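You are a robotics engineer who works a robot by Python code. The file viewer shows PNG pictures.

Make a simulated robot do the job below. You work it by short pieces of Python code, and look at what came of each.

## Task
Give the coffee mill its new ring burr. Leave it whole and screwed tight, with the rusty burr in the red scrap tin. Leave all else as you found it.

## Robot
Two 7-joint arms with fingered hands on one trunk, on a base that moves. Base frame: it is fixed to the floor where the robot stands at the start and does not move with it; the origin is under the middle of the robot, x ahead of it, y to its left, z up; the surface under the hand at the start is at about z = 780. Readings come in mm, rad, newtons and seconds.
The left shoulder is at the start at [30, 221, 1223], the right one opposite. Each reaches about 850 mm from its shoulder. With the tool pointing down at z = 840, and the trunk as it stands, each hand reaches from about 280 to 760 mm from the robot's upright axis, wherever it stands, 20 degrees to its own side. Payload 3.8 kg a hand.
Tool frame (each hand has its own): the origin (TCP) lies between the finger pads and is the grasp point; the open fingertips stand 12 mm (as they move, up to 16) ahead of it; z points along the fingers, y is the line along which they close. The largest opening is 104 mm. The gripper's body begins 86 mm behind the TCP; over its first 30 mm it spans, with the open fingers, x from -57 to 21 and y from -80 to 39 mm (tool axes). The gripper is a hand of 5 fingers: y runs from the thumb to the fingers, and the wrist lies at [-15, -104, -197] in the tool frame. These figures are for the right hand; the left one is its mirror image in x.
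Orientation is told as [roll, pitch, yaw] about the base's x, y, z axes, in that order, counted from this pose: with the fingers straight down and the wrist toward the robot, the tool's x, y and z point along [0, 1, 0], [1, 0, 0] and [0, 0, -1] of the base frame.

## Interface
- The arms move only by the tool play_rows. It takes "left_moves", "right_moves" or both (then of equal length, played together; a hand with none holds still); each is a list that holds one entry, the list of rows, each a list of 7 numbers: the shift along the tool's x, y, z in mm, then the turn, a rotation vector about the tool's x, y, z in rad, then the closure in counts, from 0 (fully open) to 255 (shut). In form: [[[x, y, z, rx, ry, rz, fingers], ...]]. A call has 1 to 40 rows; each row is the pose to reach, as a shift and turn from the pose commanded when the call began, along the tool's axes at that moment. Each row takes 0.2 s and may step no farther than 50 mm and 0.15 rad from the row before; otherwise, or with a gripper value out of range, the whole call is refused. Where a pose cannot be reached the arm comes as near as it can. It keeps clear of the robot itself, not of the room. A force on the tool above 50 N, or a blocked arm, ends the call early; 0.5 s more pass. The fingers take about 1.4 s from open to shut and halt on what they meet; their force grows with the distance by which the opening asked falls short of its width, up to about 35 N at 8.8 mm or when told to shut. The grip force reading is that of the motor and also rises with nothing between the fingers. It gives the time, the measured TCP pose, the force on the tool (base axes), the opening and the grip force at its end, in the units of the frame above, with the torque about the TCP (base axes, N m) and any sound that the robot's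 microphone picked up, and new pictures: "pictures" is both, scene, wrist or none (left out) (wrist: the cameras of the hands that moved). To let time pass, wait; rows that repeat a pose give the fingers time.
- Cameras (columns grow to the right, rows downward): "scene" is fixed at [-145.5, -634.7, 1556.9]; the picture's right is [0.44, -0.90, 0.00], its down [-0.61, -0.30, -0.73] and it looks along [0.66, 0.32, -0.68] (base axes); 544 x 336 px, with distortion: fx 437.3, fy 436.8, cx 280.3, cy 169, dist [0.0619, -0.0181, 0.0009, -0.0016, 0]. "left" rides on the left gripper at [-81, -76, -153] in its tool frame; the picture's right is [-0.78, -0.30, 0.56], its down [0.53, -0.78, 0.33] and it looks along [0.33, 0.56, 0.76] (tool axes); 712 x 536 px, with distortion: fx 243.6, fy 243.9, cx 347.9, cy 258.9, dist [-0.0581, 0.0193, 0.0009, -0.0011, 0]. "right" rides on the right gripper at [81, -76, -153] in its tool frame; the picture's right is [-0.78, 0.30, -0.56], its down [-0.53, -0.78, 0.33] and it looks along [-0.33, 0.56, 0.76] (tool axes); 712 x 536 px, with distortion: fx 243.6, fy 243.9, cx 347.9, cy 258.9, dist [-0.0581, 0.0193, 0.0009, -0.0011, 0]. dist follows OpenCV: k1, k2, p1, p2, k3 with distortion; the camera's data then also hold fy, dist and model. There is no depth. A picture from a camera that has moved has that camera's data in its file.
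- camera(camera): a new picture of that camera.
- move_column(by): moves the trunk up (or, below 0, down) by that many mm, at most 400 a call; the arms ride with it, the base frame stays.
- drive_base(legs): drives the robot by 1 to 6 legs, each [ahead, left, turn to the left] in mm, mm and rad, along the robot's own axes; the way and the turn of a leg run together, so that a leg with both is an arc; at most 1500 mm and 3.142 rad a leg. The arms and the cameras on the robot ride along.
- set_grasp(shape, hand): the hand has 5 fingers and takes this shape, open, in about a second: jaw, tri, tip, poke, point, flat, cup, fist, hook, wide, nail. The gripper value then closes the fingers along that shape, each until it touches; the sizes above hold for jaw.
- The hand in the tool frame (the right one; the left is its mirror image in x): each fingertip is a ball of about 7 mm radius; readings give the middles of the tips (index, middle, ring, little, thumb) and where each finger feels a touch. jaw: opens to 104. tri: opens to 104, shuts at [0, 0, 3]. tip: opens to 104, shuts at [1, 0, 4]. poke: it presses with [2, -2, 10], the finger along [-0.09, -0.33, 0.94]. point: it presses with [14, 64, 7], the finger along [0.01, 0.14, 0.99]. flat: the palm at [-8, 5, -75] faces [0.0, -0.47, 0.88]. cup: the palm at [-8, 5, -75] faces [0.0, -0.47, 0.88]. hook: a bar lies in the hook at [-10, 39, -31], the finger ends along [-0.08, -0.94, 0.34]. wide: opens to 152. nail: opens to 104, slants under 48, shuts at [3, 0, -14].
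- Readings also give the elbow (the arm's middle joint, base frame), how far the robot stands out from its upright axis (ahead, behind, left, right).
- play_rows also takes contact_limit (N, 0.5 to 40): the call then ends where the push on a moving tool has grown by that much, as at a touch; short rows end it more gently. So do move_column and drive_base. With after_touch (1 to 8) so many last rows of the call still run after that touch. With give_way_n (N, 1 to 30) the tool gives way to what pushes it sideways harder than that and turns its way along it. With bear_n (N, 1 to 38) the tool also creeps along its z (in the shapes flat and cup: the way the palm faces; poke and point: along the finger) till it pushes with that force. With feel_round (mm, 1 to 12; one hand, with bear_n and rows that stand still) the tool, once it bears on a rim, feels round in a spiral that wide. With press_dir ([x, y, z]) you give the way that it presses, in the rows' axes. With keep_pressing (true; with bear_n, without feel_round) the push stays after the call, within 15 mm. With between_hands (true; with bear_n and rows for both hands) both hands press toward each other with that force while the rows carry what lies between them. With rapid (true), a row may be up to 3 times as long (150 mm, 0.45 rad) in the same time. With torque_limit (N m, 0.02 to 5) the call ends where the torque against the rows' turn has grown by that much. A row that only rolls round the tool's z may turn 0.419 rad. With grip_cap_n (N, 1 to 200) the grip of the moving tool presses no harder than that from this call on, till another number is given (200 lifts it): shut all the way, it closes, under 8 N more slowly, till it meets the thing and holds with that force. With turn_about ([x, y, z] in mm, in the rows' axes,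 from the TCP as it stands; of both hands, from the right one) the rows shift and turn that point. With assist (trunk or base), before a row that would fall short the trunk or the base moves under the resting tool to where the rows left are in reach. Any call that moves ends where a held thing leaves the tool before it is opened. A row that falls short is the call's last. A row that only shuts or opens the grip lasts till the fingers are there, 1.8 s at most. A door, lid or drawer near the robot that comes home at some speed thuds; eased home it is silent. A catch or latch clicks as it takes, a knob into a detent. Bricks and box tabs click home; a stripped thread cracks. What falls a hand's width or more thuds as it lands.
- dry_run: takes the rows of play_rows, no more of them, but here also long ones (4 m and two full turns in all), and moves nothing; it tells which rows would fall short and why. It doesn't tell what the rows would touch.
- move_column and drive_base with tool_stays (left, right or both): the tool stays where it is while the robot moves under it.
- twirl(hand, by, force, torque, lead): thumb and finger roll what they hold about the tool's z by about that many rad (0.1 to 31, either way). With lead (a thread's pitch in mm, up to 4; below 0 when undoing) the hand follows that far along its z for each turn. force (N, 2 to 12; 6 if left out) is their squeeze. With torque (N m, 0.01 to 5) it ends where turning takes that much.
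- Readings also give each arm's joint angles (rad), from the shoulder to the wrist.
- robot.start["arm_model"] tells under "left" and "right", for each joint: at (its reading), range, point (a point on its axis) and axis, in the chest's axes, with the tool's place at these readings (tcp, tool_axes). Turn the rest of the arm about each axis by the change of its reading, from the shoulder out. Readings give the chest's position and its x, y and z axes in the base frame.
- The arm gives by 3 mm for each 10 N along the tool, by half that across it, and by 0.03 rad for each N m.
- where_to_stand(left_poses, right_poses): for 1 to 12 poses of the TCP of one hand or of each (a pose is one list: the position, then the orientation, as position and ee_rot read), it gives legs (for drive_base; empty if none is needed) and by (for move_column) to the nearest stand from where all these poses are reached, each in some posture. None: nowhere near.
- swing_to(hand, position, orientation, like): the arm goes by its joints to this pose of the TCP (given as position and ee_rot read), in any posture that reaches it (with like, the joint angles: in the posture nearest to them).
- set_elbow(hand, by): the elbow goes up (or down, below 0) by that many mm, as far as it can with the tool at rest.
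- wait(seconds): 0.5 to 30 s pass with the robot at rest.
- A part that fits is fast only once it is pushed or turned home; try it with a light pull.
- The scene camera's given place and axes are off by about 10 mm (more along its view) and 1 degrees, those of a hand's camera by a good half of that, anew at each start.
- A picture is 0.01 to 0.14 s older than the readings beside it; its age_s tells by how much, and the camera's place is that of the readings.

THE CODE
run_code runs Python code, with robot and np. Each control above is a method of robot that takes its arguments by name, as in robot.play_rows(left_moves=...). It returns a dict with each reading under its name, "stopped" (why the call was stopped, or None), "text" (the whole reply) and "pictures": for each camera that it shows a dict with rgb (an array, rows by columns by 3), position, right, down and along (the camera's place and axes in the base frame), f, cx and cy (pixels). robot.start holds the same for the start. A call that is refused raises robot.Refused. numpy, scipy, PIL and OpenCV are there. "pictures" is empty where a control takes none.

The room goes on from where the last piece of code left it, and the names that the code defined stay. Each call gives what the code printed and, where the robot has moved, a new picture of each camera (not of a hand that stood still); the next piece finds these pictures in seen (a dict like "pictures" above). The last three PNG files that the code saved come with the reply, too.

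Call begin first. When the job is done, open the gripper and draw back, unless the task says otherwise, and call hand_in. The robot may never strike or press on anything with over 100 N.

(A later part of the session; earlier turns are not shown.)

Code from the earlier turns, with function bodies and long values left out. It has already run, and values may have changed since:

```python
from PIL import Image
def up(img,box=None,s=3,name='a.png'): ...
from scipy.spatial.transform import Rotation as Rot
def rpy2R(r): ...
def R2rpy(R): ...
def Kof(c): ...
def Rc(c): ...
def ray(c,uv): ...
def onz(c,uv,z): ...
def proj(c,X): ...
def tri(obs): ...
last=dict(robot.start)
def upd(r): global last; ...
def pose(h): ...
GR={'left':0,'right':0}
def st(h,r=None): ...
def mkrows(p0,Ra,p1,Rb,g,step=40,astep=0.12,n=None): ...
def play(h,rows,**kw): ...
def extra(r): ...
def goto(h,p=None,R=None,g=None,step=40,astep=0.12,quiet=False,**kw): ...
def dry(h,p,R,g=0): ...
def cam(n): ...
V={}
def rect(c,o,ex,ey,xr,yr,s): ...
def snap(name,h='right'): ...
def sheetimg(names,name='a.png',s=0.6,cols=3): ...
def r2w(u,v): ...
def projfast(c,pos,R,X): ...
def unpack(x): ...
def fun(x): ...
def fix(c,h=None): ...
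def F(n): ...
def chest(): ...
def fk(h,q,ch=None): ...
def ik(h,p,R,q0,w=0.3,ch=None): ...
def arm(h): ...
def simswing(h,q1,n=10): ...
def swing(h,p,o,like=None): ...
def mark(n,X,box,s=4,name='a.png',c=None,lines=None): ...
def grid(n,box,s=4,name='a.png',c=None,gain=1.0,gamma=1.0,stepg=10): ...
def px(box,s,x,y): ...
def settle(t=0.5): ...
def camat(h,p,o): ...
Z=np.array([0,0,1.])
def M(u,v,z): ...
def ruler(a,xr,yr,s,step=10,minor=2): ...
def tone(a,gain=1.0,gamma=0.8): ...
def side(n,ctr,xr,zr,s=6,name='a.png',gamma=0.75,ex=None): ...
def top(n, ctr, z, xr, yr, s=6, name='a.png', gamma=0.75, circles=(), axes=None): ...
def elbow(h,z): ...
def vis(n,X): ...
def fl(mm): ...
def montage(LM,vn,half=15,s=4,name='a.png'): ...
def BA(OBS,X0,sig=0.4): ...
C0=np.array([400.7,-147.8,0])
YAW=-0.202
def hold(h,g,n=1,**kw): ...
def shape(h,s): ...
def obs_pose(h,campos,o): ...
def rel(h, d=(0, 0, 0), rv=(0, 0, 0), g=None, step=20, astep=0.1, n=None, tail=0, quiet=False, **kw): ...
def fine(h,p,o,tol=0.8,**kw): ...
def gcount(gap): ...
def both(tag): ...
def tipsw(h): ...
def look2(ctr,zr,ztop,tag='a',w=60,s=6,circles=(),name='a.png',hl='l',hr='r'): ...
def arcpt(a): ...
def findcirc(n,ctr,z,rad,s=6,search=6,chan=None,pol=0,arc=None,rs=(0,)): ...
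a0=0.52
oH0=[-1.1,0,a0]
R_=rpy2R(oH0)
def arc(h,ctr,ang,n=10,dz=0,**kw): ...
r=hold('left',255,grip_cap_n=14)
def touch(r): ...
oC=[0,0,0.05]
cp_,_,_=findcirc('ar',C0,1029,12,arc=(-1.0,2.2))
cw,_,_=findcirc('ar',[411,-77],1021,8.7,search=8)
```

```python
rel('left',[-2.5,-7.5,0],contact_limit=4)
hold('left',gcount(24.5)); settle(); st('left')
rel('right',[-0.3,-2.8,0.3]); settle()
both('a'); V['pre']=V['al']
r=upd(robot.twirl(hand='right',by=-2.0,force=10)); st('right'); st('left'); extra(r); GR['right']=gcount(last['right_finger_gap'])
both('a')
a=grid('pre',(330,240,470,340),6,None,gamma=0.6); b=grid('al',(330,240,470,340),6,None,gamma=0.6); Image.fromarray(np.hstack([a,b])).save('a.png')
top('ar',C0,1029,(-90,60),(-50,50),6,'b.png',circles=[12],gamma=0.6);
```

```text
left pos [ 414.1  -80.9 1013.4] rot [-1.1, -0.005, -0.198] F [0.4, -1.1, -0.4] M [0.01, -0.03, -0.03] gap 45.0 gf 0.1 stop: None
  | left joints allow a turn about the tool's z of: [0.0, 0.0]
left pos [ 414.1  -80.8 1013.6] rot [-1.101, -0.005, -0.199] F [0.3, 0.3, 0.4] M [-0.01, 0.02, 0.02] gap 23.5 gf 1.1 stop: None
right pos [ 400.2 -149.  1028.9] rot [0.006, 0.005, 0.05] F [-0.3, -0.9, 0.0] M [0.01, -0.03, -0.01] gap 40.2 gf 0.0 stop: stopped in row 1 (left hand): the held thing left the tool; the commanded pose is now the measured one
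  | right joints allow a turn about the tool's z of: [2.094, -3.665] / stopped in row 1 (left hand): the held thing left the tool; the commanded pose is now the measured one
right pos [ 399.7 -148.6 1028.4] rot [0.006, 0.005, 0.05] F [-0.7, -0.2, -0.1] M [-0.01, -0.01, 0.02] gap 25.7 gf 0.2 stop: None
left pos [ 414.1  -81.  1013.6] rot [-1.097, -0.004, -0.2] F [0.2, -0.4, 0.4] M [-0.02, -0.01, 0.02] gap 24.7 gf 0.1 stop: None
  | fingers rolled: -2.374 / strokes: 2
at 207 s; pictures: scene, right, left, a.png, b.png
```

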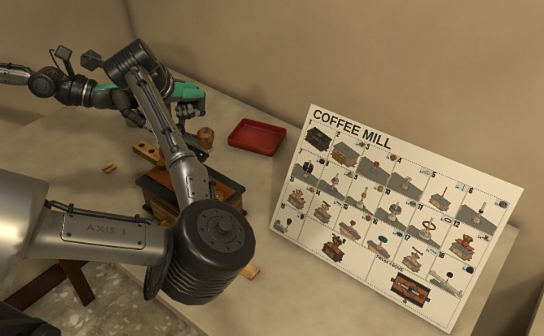

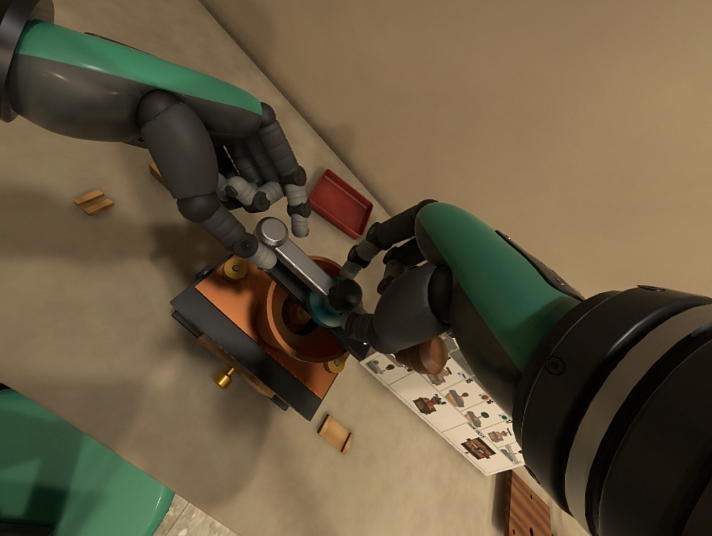

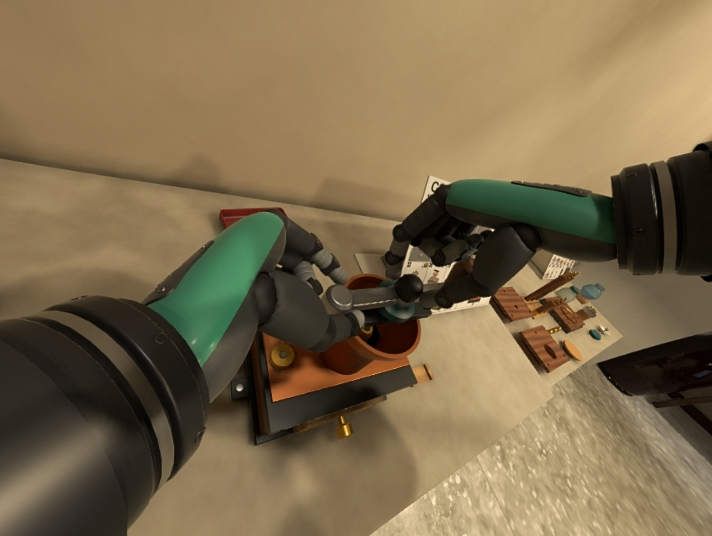

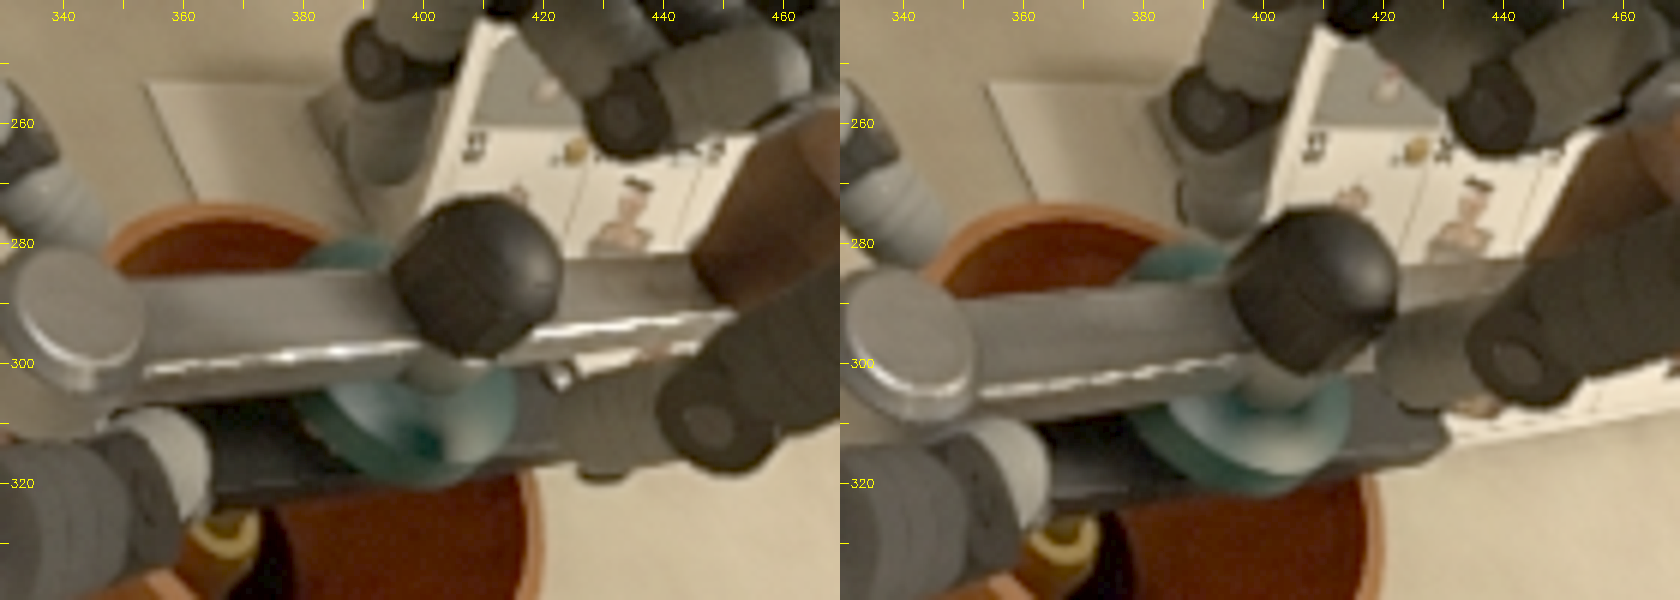

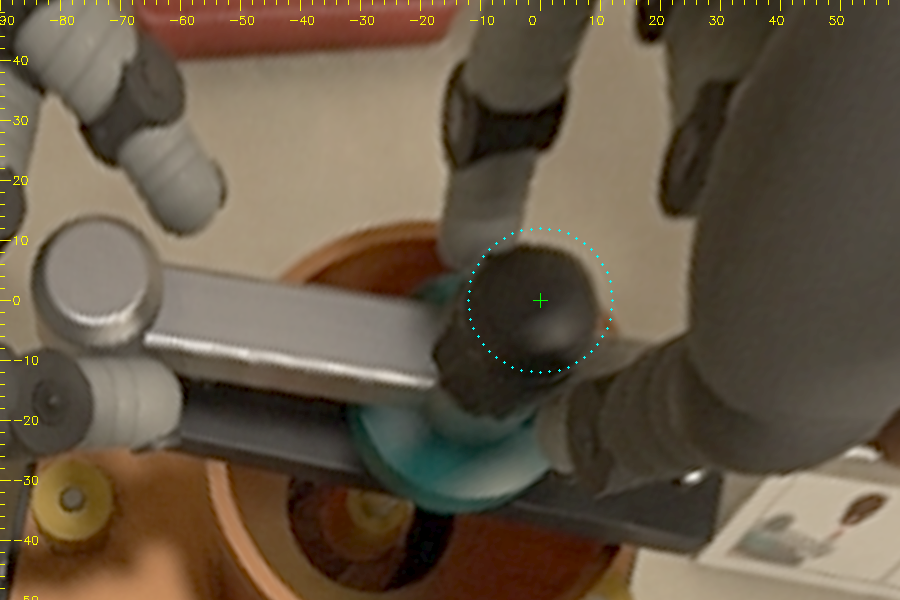

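```python
V['pre']=V['al']; V['prer']=V['ar']
r=upd(robot.twirl(hand='right',by=-6.28,force=8,lead=-1.5)); st('right'); st('left'); extra(r); GR['right']=gcount(last['right_finger_gap']); print(last['right_fingertips'])
both('a')
a=side('pre',C0,(-40,40),(985,1055),9,None,gamma=0.6); b=side('al',C0,(-40,40),(985,1055),9,None,gamma=0.6); Image.fromarray(np.hstack([a,b])).save('a.png')
a=side('prer',C0,(-40,40),(985,1055),9,None,gamma=0.6); b=side('ar',C0,(-40,40),(985,1055),9,None,gamma=0.6); Image.fromarray(np.hstack([a,b])).save('b.png')
```

```text
right pos [ 402.  -156.3 1041.2] rot [0.005, 0.008, 0.049] F [-0.3, -0.5, 0.3] M [0.0, 0.02, -0.05] gap 1.3 gf 7.6 stop: the grip shut on nothing
left pos [ 414.1  -80.7 1013.7] rot [-1.099, -0.005, -0.2] F [-0.3, 0.0, 0.4] M [0.0, 0.01, -0.02] gap 24.7 gf 0.0 stop: the grip shut on nothing
  | fingers rolled: 0.0 / strokes: 0 / stopped: the grip shut on nothing
[[1.2, 8.5, 3.4], [-8.8, -4.0, -47.0], [-24.7, -7.9, -54.3], [-35.6, -8.2, -62.0], [-0.8, -5.8, 3.1]]
at 210 s; pictures: scene, right, a.png, b.png
```

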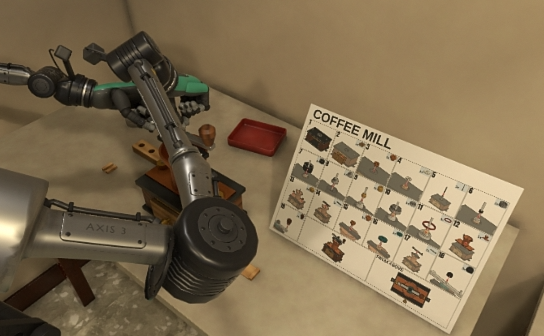

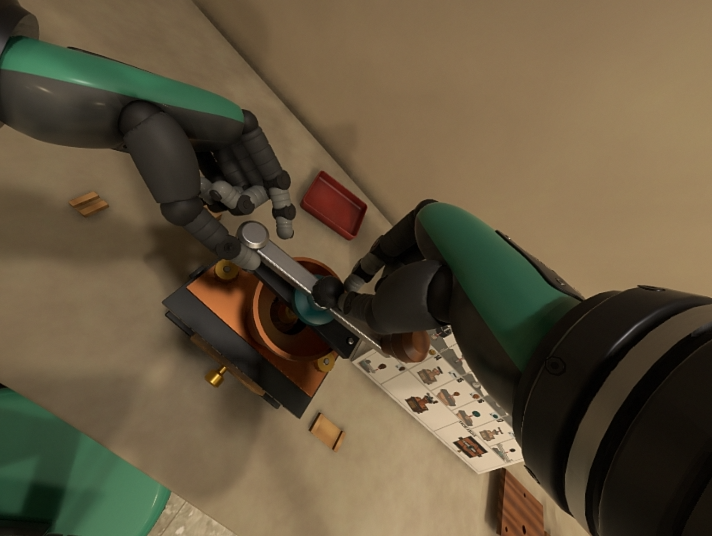

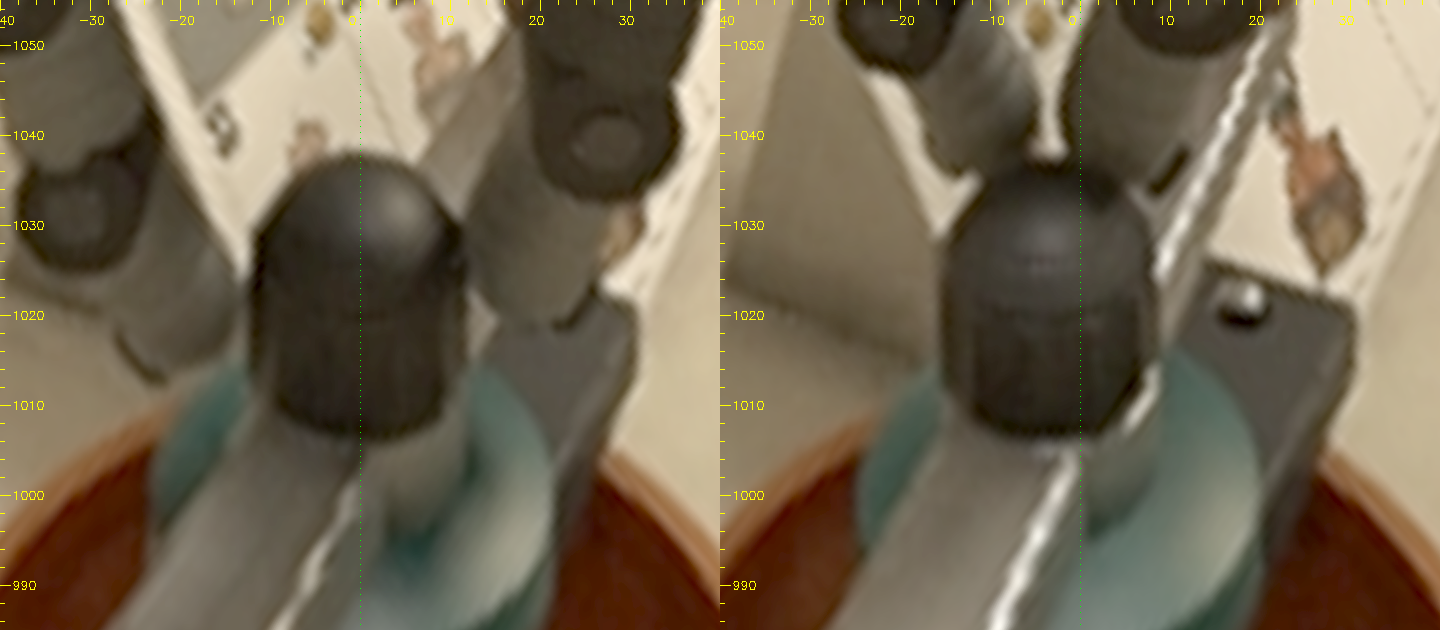

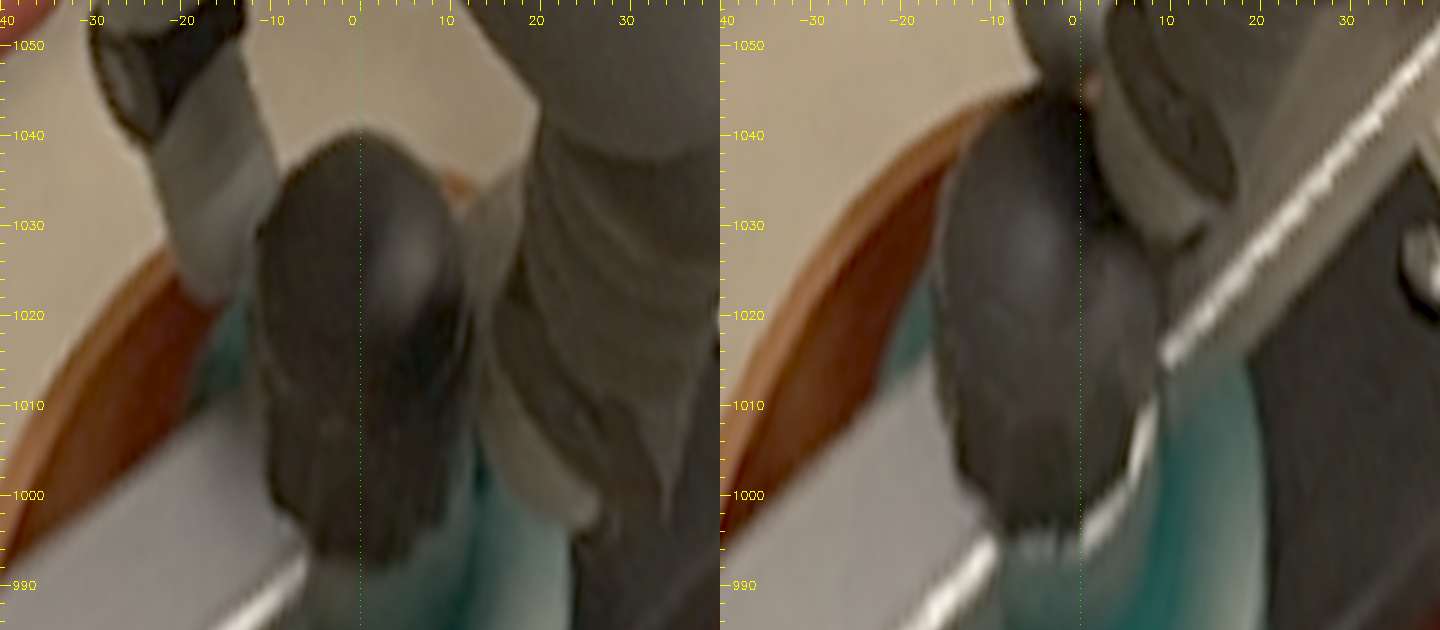

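```python
def balls(c,h,idx=(0,4),r=7):
    out=[]
    for X in tipsw(h)[list(idx)]:
        d=X-c['position']; d/=np.linalg.norm(d); e1=np.cross(d,Z); e1/=np.linalg.norm(e1); e2=np.cross(d,e1)
        t=np.linspace(0,2*np.pi,25); out.append(X+r*(np.cos(t)[:,None]*e1+np.sin(t)[:,None]*e2))
    return out
def circ(ctr,z,r):
    t=np.linspace(0,2*np.pi,49); return np.c_[ctr[0]+r*np.cos(t),ctr[1]+r*np.sin(t),0*t+z]
hold('right',gcount(40)); settle(); both('a')
a=mark('ar',None,(200,190,390,350),4.2,None,lines=balls(F('ar'),'left')+balls(F('ar'),'right'))
b=mark('al',None,(290,200,480,360),4.2,None,lines=balls(F('al'),'left')+balls(F('al'),'right'))
Image.fromarray(tone(np.hstack([a,b]),1,0.7)).save('a.png')
print(tipsw('left')[[0,4]],tipsw('right')[[0,4]]); print(last['text'])
```

```text
[[ 431.72  -88.03 1012.42]
 [ 393.41  -79.26 1011.61]] [[ 428.96 -155.56 1037.54]
 [ 373.89 -157.32 1038.67]]
taken
at 212 s; pictures: scene, right, a.png
```

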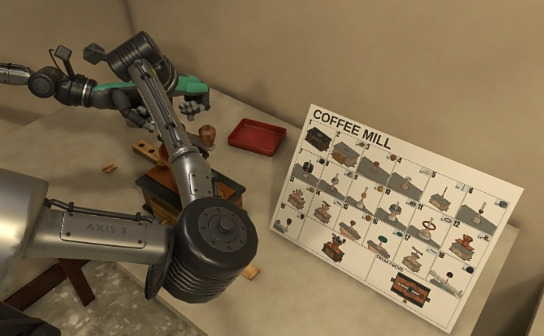

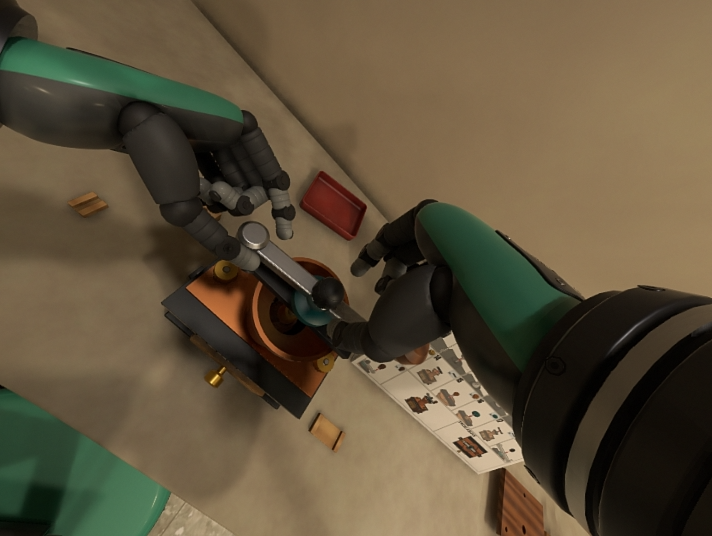

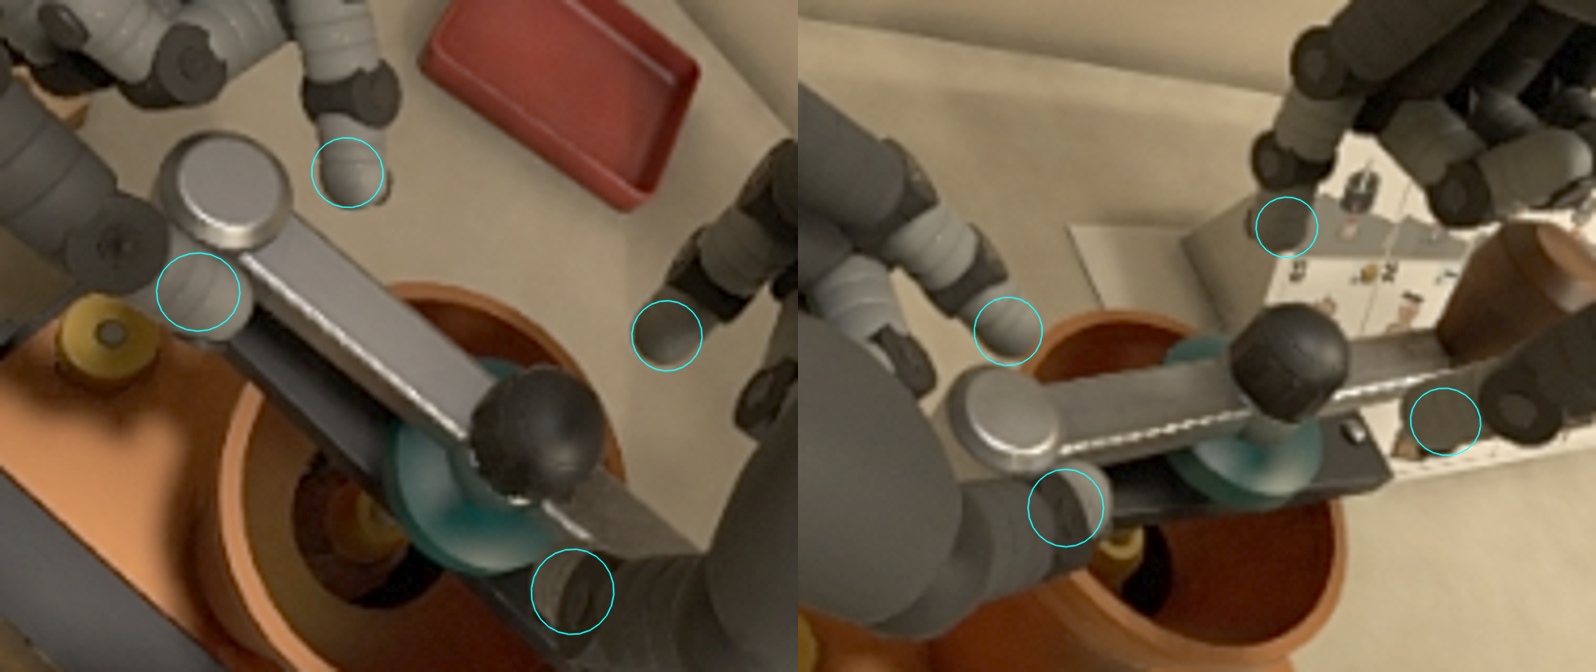

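```python
def axis_from_sides(obs,ctr):
    # obs: list of (view name, lateral offset in the side() picture)
    A=[];b=[]
    for n,off in obs:
        c=F(n); d=np.array(ctr[:2])-c['position'][:2]; d/=np.linalg.norm(d); e=np.array([d[1],-d[0]])
        q=np.array(ctr[:2])+off*e; dd=q-c['position'][:2]; dd/=np.linalg.norm(dd); nn=np.array([dd[1],-dd[0]])
        A.append(nn); b.append(nn@q)
    return np.linalg.lstsq(np.array(A),np.array(b),rcond=None)[0]
print(findcirc('ar',C0,1029,12,arc=(-1.0,2.2)),findcirc('al',C0,1029,12,arc=(-1.5,1.5)),findcirc('ar',C0,1017,12,arc=(2.6,5.2)),findcirc('al',C0,1017,12,arc=(2.2,4.8)))
fine('right',[402,-146.8,1040],oC)
rel('right',[0,0,-14.7],contact_limit=4); settle(); both('a')
a=top('ar',C0,1029,(-40,40),(-40,40),9,None,circles=[12],gamma=0.6); b=top('al',C0,1029,(-40,40),(-40,40),9,None,circles=[12],gamma=0.6); Image.fromarray(np.hstack([a,b])).save('a.png')
print(tipsw('right')[[0,4]])
```

```text
(array([ 402.95, -144.55, 1029.  ]), 12, np.float64(0.8244806073965854)) (array([ 402.45, -148.8 , 1029.  ]), 12, np.float64(0.8560297584257224)) (array([ 402.95, -145.3 , 1017.  ]), 12, np.float64(1.219850495760518)) (array([ 402.95, -145.55, 1017.  ]), 12, np.float64(1.067269005981436))
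right pos [ 401.8 -145.9 1039.8] rot [-0.003, 0.003, 0.047] F [0.4, -0.9, 0.0] M [0.02, -0.01, 0.0] gap 38.6 gf 0.1 stop: None
right pos [ 400.9 -147.1 1024.1] rot [-0.003, 0.003, 0.047] F [0.5, 0.3, -0.8] M [-0.02, -0.03, 0.0] gap 38.6 gf 0.1 stop: None
  | right joints allow a turn about the tool's z of: [2.094, -3.665]
[[ 427.38 -146.27 1020.42]
 [ 372.3  -147.85 1021.38]]
at 216 s; pictures: scene, right, a.png
```

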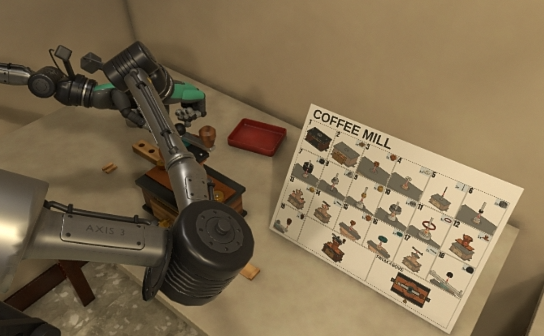

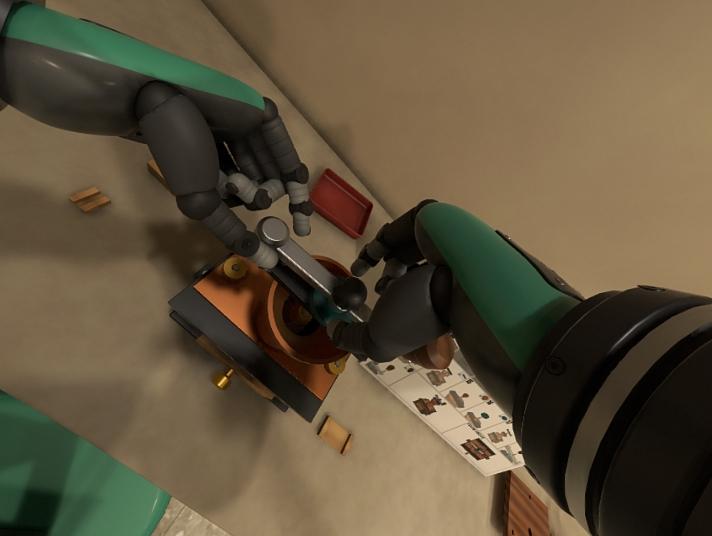

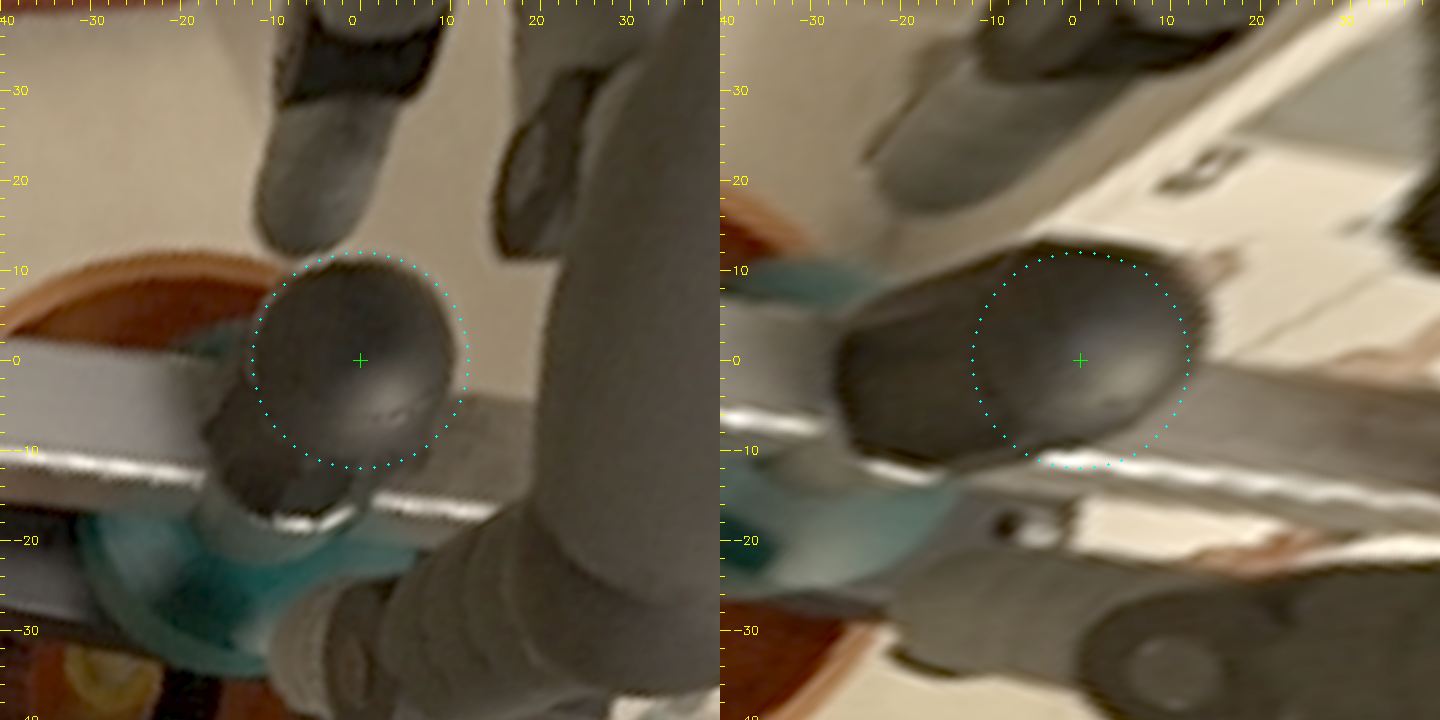

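```python
r=hold('right',255,grip_cap_n=6); st('right'); r=settle(); st('right'); print(last['right_fingertips']); print([l for l in r['text'].split('\n') if not l.startswith(('left_','right_j','right_p','right_e'))])
for i in range(3):
    rel('right',rv=[0,0,0.1],quiet=True); st('right'); print(last['right_fingertips'][0],last['right_fingertips'][4],last['left_ft_force'])
both('a')
a=top('ar',C0,1029,(-40,40),(-40,40),9,None,circles=[12],gamma=0.6); b=top('al',C0,1029,(-40,40),(-40,40),9,None,circles=[12],gamma=0.6); Image.fromarray(np.hstack([a,b])).save('a.png')
```

```text
right pos [ 401.  -147.1 1024.3] rot [-0.003, 0.003, 0.047] F [0.2, -0.9, 0.8] M [0.01, -0.02, -0.01] gap 17.9 gf 5.4 stop: None
right pos [ 400.8 -147.2 1024. ] rot [-0.003, 0.003, 0.047] F [-1.2, -0.4, -0.6] M [0.02, -0.02, 0.02] gap 20.7 gf 6.3 stop: None
[[0.4, 17.7, 4.4], [-9.0, -3.9, -56.7], [-25.4, -6.5, -64.2], [-35.7, -6.3, -69.4], [-0.2, -19.1, 2.9]]
['time_s: 217.6', 'right_ft_force: [-1.2, -0.4, -0.6]', 'right_mean force: [0.25, -0.27, -0.4]', 'right_moment: [0.02, -0.02, 0.02]', 'right_finger_gap: 20.7', 'right_grip_force: 6.3', 'right_shape: tip', 'right_fingertips: [[0.4, 17.7, 4.4], [-9.0, -3.9, -56.7], [-25.4, -6.5, -64.2], [-35.7, -6.3, -69.4], [-0.2, -19.1, 2.9]]', 'right_touch: [[0.8, 12.7, 3.8], -, -, -, [0.8, -11.8, 3.3]]', 'trunk travel left (down, up): [-367.0, 89.0]', 'robot x, y, heading: [-79.6, 0.1, 0.002]', 'stands out: [552.0, 361.0, 439.0, 493.0]', 'chest position: [-102.3, -1.6, 1296.2]', 'chest axes: [[0.9997, 0.0, -0.0226], [0.0, 1.0, 0.0001], [0.0226, -0.0001, 0.9997]]']
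right pos [ 401.2 -147.5 1024.4] rot [-0.005, 0.006, 0.142] F [-0.8, 0.8, 0.2] M [0.01, 0.02, 0.0] gap 18.5 gf 2.6 stop: None
[0.4, 17.7, 4.4] [0.9, -18.4, 3.7] [0.3, 0.1, 0.9]
right pos [ 401.3 -147.3 1024.3] rot [-0.006, 0.001, 0.241] F [0.3, -0.2, 0.3] M [0.0, -0.05, -0.06] gap 19.2 gf 3.9 stop: None
[0.1, 17.9, 4.2] [1.6, -16.9, 3.3] [-1.0, -0.5, -1.3]
right pos [ 402.2 -147.1 1024.7] rot [-0.007, 0.004, 0.341] F [0.6, 0.2, 0.1] M [-0.04, -0.04, -0.06] gap 18.9 gf 5.9 stop: None
[-0.7, 17.8, 4.1] [1.6, -16.9, 3.3] [-0.5, -0.4, -0.7]
at 220 s; pictures: scene, right, a.png
```

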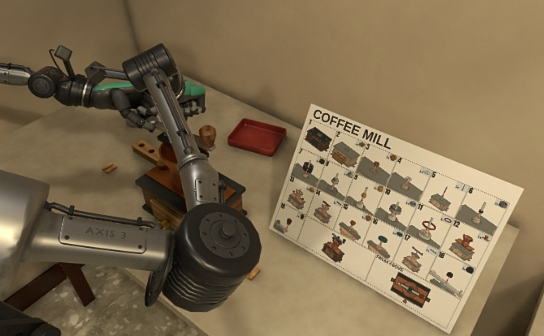

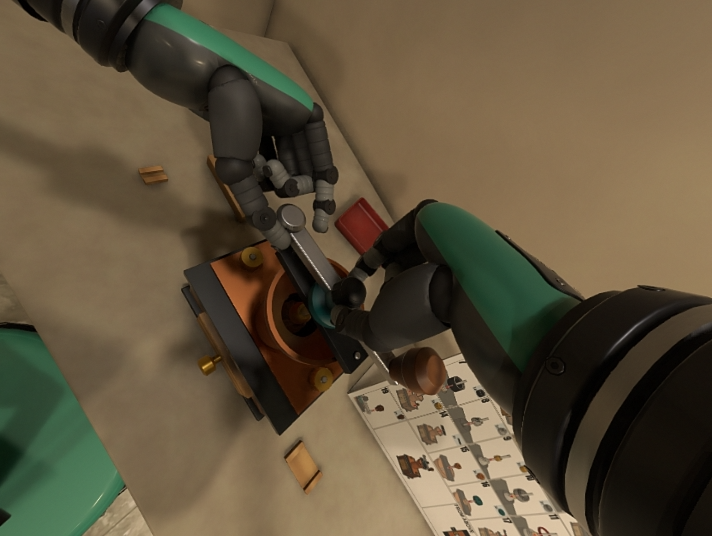

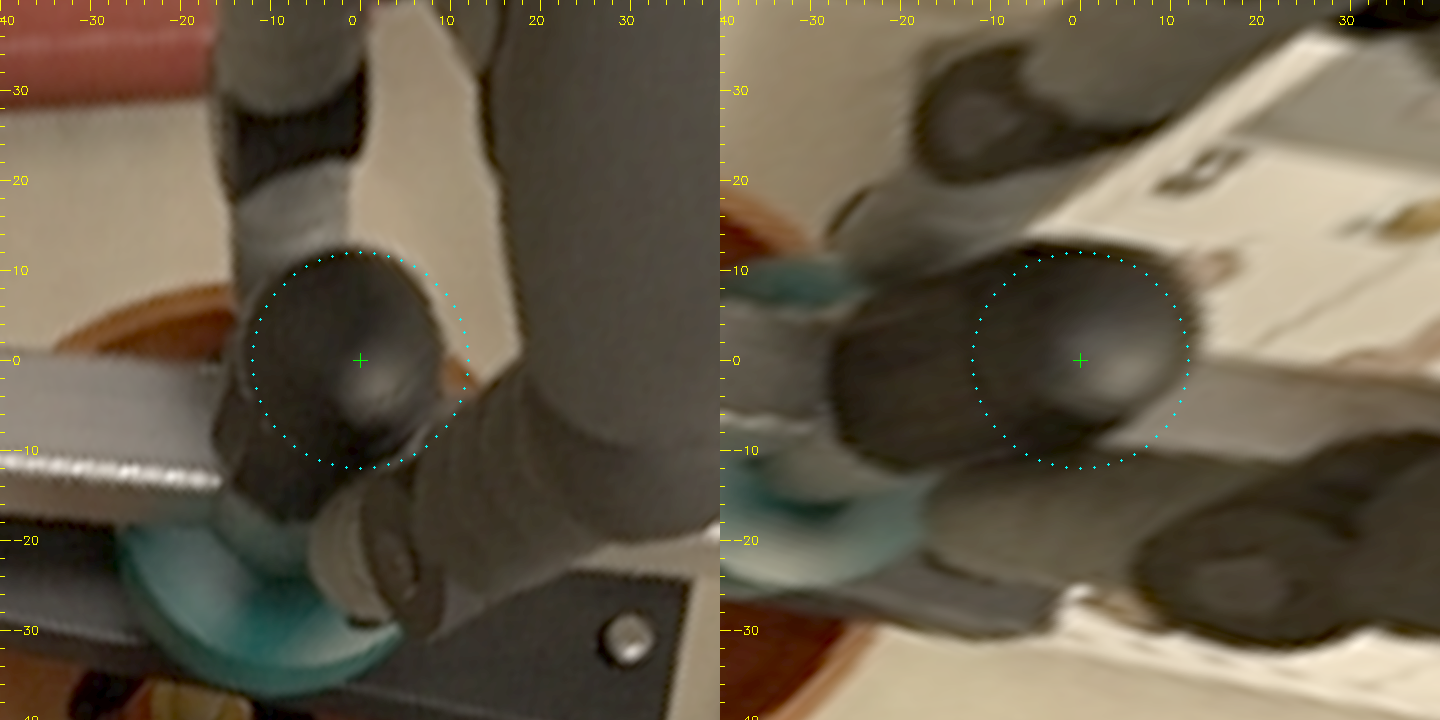

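```python
def tw(h,by,**kw):
    r=upd(robot.twirl(hand=h,by=by,**kw)); st(h); extra(r); GR[h]=gcount(last[h+'_finger_gap']); f=r[h+'_fingertips']; print('  tips',f[0],f[4],[l for l in r['text'].split('\n') if l.startswith(h+'_touch')]); return r
hold('right',gcount(32),grip_cap_n=200); rel('right',rv=[0,0,-0.25]); settle(); st('right')
both('a'); V['pre']=V['al']
tw('right',-6.28,force=7,lead=-1.5); st('left')
both('a')
a=side('pre',C0,(-40,40),(985,1055),9,None,gamma=0.6); b=side('al',C0,(-40,40),(985,1055),9,None,gamma=0.6); Image.fromarray(np.hstack([a,b])).save('a.png')
```

```text
right pos [ 401.3 -146.  1024.4] rot [0.001, 0.007, 0.097] F [-0.1, -0.9, 0.1] M [0.05, -0.01, 0.01] gap 29.4 gf 0.0 stop: None
  | right joints allow a turn about the tool's z of: [0.873, -3.665]
right pos [ 401.3 -145.8 1024.6] rot [0.0, 0.007, 0.099] F [0.2, -0.2, -0.8] M [0.0, 0.02, -0.01] gap 29.4 gf 0.1 stop: None
right pos [ 405.2 -160.9 1033.2] rot [-0.003, 0.002, 0.094] F [-0.3, -3.9, 2.4] M [0.01, 0.01, 0.0] gap 0.0 gf 7.3 stop: the grip shut on nothing
  | fingers rolled: 0.0 / strokes: 0 / stopped: the grip shut on nothing
  tips [2.7, -7.0, 0.7] [-4.4, -1.5, 0.5] ['right_touch: [[3.4, -1.6, 0.7], -, -, -, -]']
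left pos [ 413.8  -80.7 1013.8] rot [-1.098, -0.005, -0.2] F [0.3, -0.6, 0.0] M [0.01, 0.03, 0.0] gap 25.9 gf 0.0 stop: the grip shut on nothing
at 228 s; pictures: scene, right, a.png
```

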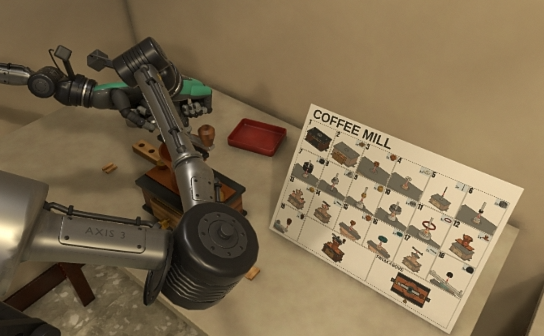

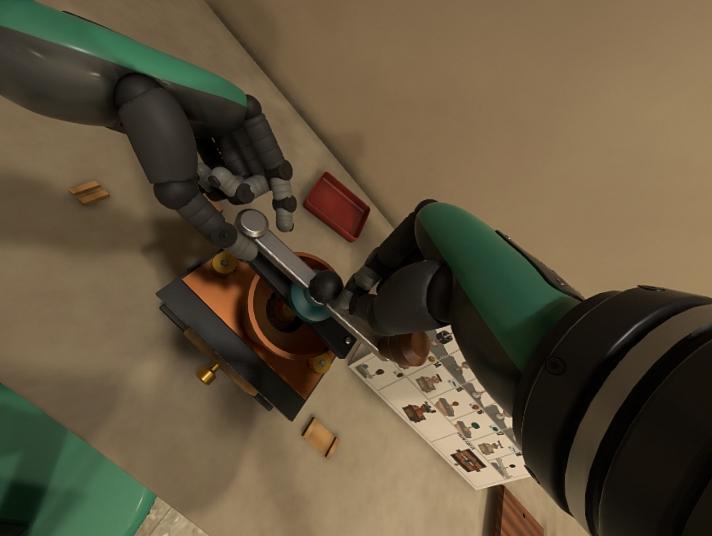

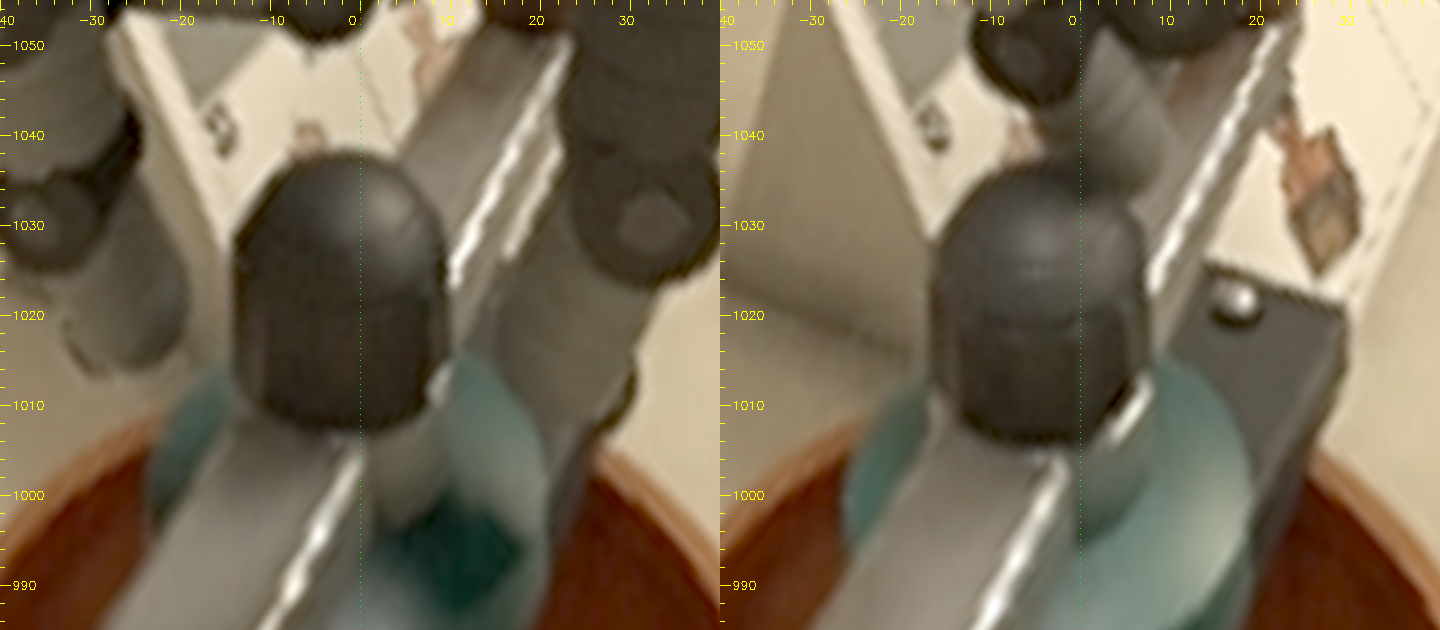

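```python
def tch(h,r=None):
    t=(r or last)['text']; l=[x for x in t.split('\n') if x.startswith(h+'_touch')]
    if not l: return None
    s=l[0].split(':',1)[1].strip().replace('-,','None,').replace('-]','None]')
    return eval(s)
hold('right',gcount(42)); settle(); st('right')
rel('right',[0,0,8],quiet=True)
fine('right',[402,-146.3,1040],oC)
rel('right',[0,0,-15],contact_limit=4); settle(); st('right')
hold('right',gcount(30)); r=hold('right',255,grip_cap_n=5); r=settle(); st('right'); print(tch('right'),last['right_fingertips'])
tw('right',-3.14,force=6,lead=-1.5); st('left')
both('a')
a=side('pre',C0,(-40,40),(985,1055),9,None,gamma=0.6); b=side('al',C0,(-40,40),(985,1055),9,None,gamma=0.6); Image.fromarray(np.hstack([a,b])).save('a.png')
```

```text
right pos [ 405.4 -160.6 1033.2] rot [-0.003, 0.004, 0.094] F [0.5, 1.1, 0.2] M [-0.01, 0.02, 0.01] gap 40.7 gf 0.0 stop: None
right pos [ 401.6 -147.3 1040.4] rot [-0.001, 0.005, 0.049] F [-0.1, 0.4, 0.8] M [0.0, 0.03, -0.01] gap 40.7 gf 0.0 stop: None
right pos [ 402.3 -146.  1025.2] rot [-0.001, 0.005, 0.049] F [0.3, 0.3, 0.3] M [0.0, 0.02, 0.03] gap 40.7 gf 0.0 stop: None
  | right joints allow a turn about the tool's z of: [2.094, -3.665]
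right pos [ 402.3 -146.  1025.4] rot [-0.001, 0.005, 0.049] F [0.4, -1.2, -0.2] M [0.02, 0.0, 0.01] gap 40.7 gf 0.1 stop: None
right pos [ 402.9 -146.2 1025.7] rot [-0.001, 0.003, 0.049] F [-0.3, -1.1, 1.9] M [0.01, 0.0, -0.03] gap 16.3 gf 3.0 stop: None
[[2.4, 10.7, 3.0], None, None, None, [1.3, -13.4, 2.7]] [[1.3, 12.7, 2.6], [-7.8, -4.2, -52.7], [-26.3, -6.1, -60.6], [-35.8, -7.4, -66.2], [0.1, -16.1, 2.7]]
right pos [ 404.6 -144.6 1045.4] rot [-0.011, -0.006, 0.213] F [-1.7, 0.1, 1.4] M [0.0, 0.02, -0.03] gap 0.1 gf 10.8 stop: the grip shut on nothing
  | fingers rolled: -2.112 / strokes: 3 / stopped: the grip shut on nothing
  tips [2.6, 4.3, 4.3] [-0.3, -5.5, 2.0] []
left pos [ 413.7  -80.8 1013.8] rot [-1.098, -0.006, -0.199] F [0.5, -0.6, -0.4] M [0.0, -0.01, 0.02] gap 24.3 gf 0.1 stop: the grip shut on nothing
at 258 s; pictures: scene, right, a.png
```

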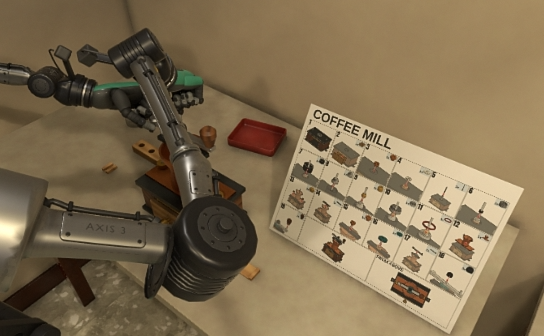

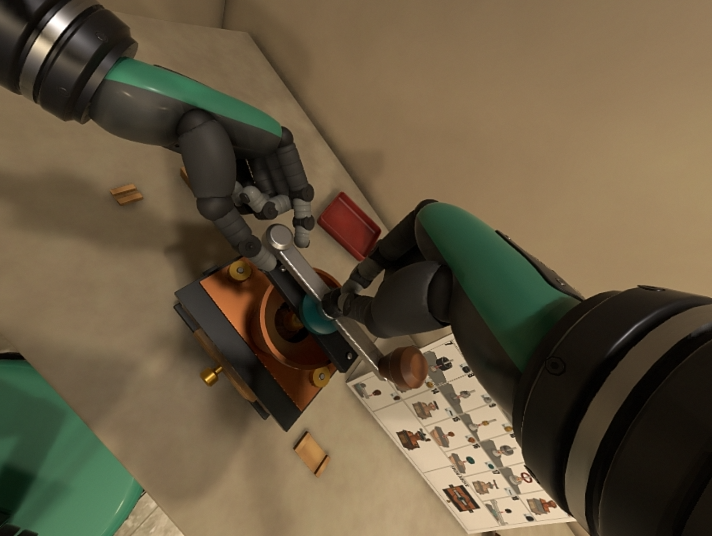

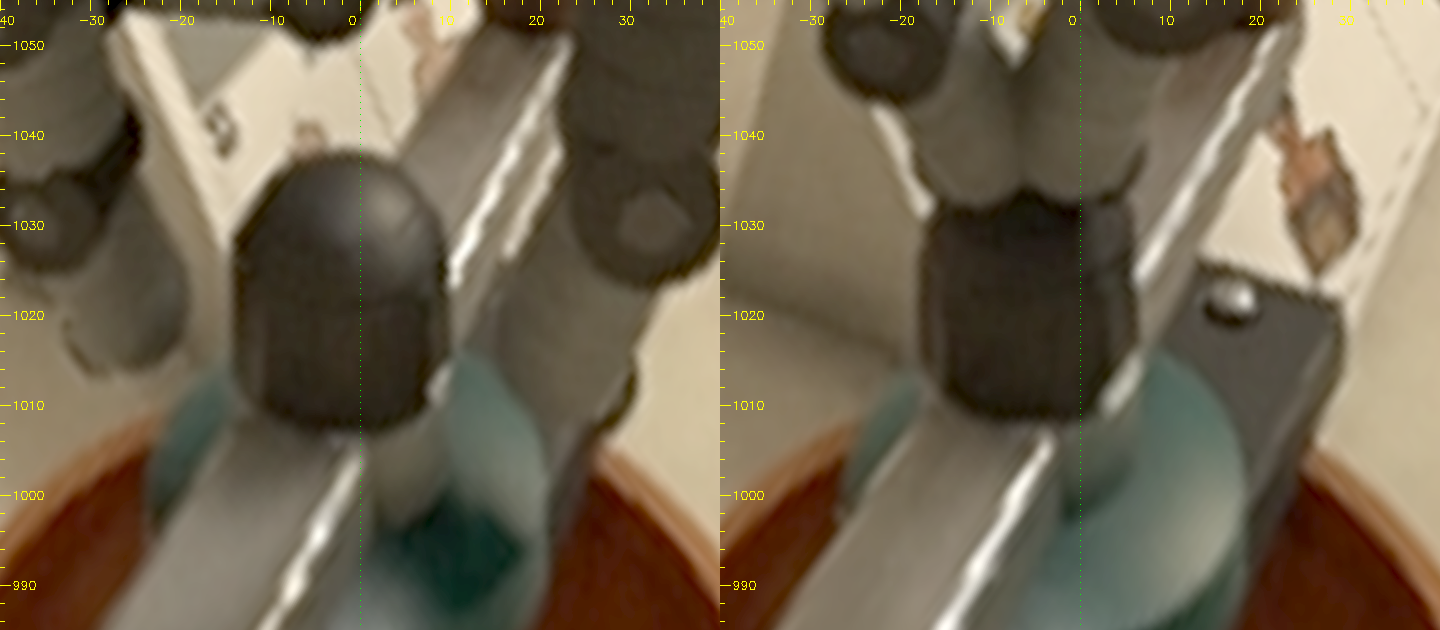

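```python
hold('right',gcount(42),grip_cap_n=200); settle()
fine('right',[403,-146.5,1042],oC); both('a')
c1=findcirc('ar',C0,1018,12,arc=(2.6,5.2))[0]; c2=findcirc('al',C0,1018,12,arc=(2.2,4.8))[0]; print(c1,c2)
cc=(c1+c2)/2; p0,_=pose('right')
rel('right',[cc[0]-p0[0]-0.7,cc[1]-p0[1],-16.5],contact_limit=4); settle(); st('right')
def samp(h,n=3,t=0.5):
    for i in range(n):
        r=settle(t); f=r[h+'_fingertips']; T=tch(h); print('  z',r[h+'_position'],'gap',r[h+'_finger_gap'],'gf',r[h+'_grip_force'],'F',r[h+'_mean force'],'tips',f[0],f[4],'touch',T and [x for x in T if x])
for gp in [28,24,22,20]:
    hold('right',gcount(gp)); print('cmd',gp); samp('right',2)
```

```text
right pos [ 403.9 -145.5 1041.2] rot [-0.003, 0.004, 0.054] F [-0.3, 0.2, -0.1] M [0.02, -0.01, 0.01] gap 40.7 gf 0.2 stop: None
[ 402.45 -146.55 1018.  ] [ 404.7 -143.8 1018. ]
right pos [ 402.3 -146.8 1025.7] rot [-0.003, 0.004, 0.054] F [0.2, 0.9, 0.7] M [-0.01, 0.0, 0.01] gap 40.7 gf 0.1 stop: None
  | right joints allow a turn about the tool's z of: [2.094, -3.665]
right pos [ 402.5 -146.8 1025.6] rot [-0.003, 0.004, 0.054] F [-1.2, 0.5, 0.3] M [-0.02, -0.01, 0.02] gap 40.7 gf 0.2 stop: None
cmd 28
  z [402.5, -146.7, 1025.5] gap 28.9 gf 0.0 F [0.2, -0.46, 0.12] tips [0.0, 21.0, 4.5] [0.5, -22.3, 3.0] touch None
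  z [402.5, -146.7, 1025.5] gap 28.9 gf 0.0 F [0.29, 0.27, 0.0] tips [0.0, 21.0, 4.5] [0.5, -22.3, 3.0] touch None
cmd 24
  z [402.2, -146.6, 1025.7] gap 23.5 gf 2.6 F [-0.67, 0.44, -0.18] tips [0.7, 17.3, 2.9] [0.1, -16.9, 4.1] touch [[0.3, 13.4, 2.3], [0.7, -11.0, 2.6]]
  z [402.3, -146.7, 1025.5] gap 24.7 gf 2.2 F [-0.87, 0.25, 0.04] tips [1.6, 17.6, 3.1] [0.0, -17.2, 2.3] touch [[0.0, 14.0, 4.3], [0.2, -12.4, 1.6]]
cmd 22
  z [402.2, -146.6, 1025.6] gap 21.9 gf 2.9 F [-0.28, 0.68, -0.42] tips [-0.8, 17.6, 4.4] [0.3, -16.9, 3.0] touch [[-0.7, 12.6, 4.3], [1.0, -11.1, 3.2]]
  z [402.2, -146.6, 1025.6] gap 21.8 gf 1.4 F [-0.47, 0.38, 0.0] tips [-0.3, 18.1, 2.5] [0.2, -16.0, 2.5] touch [[-1.6, 12.7, 3.5], [1.2, -10.3, 3.8]]
cmd 20
  z [402.5, -146.7, 1025.7] gap 14.0 gf 0.9 F [-0.2, -0.29, 2.69] tips [0.9, 17.6, 5.0] [0.0, -14.8, 2.9] touch None
  z [402.6, -146.7, 1025.9] gap 17.0 gf 1.2 F [0.22, -0.25, 3.46] tips [1.3, 16.6, 4.6] [-0.1, -16.1, 3.4] touch [[-0.2, -12.5, 2.8]]
at 272 s; pictures: scene, right
```

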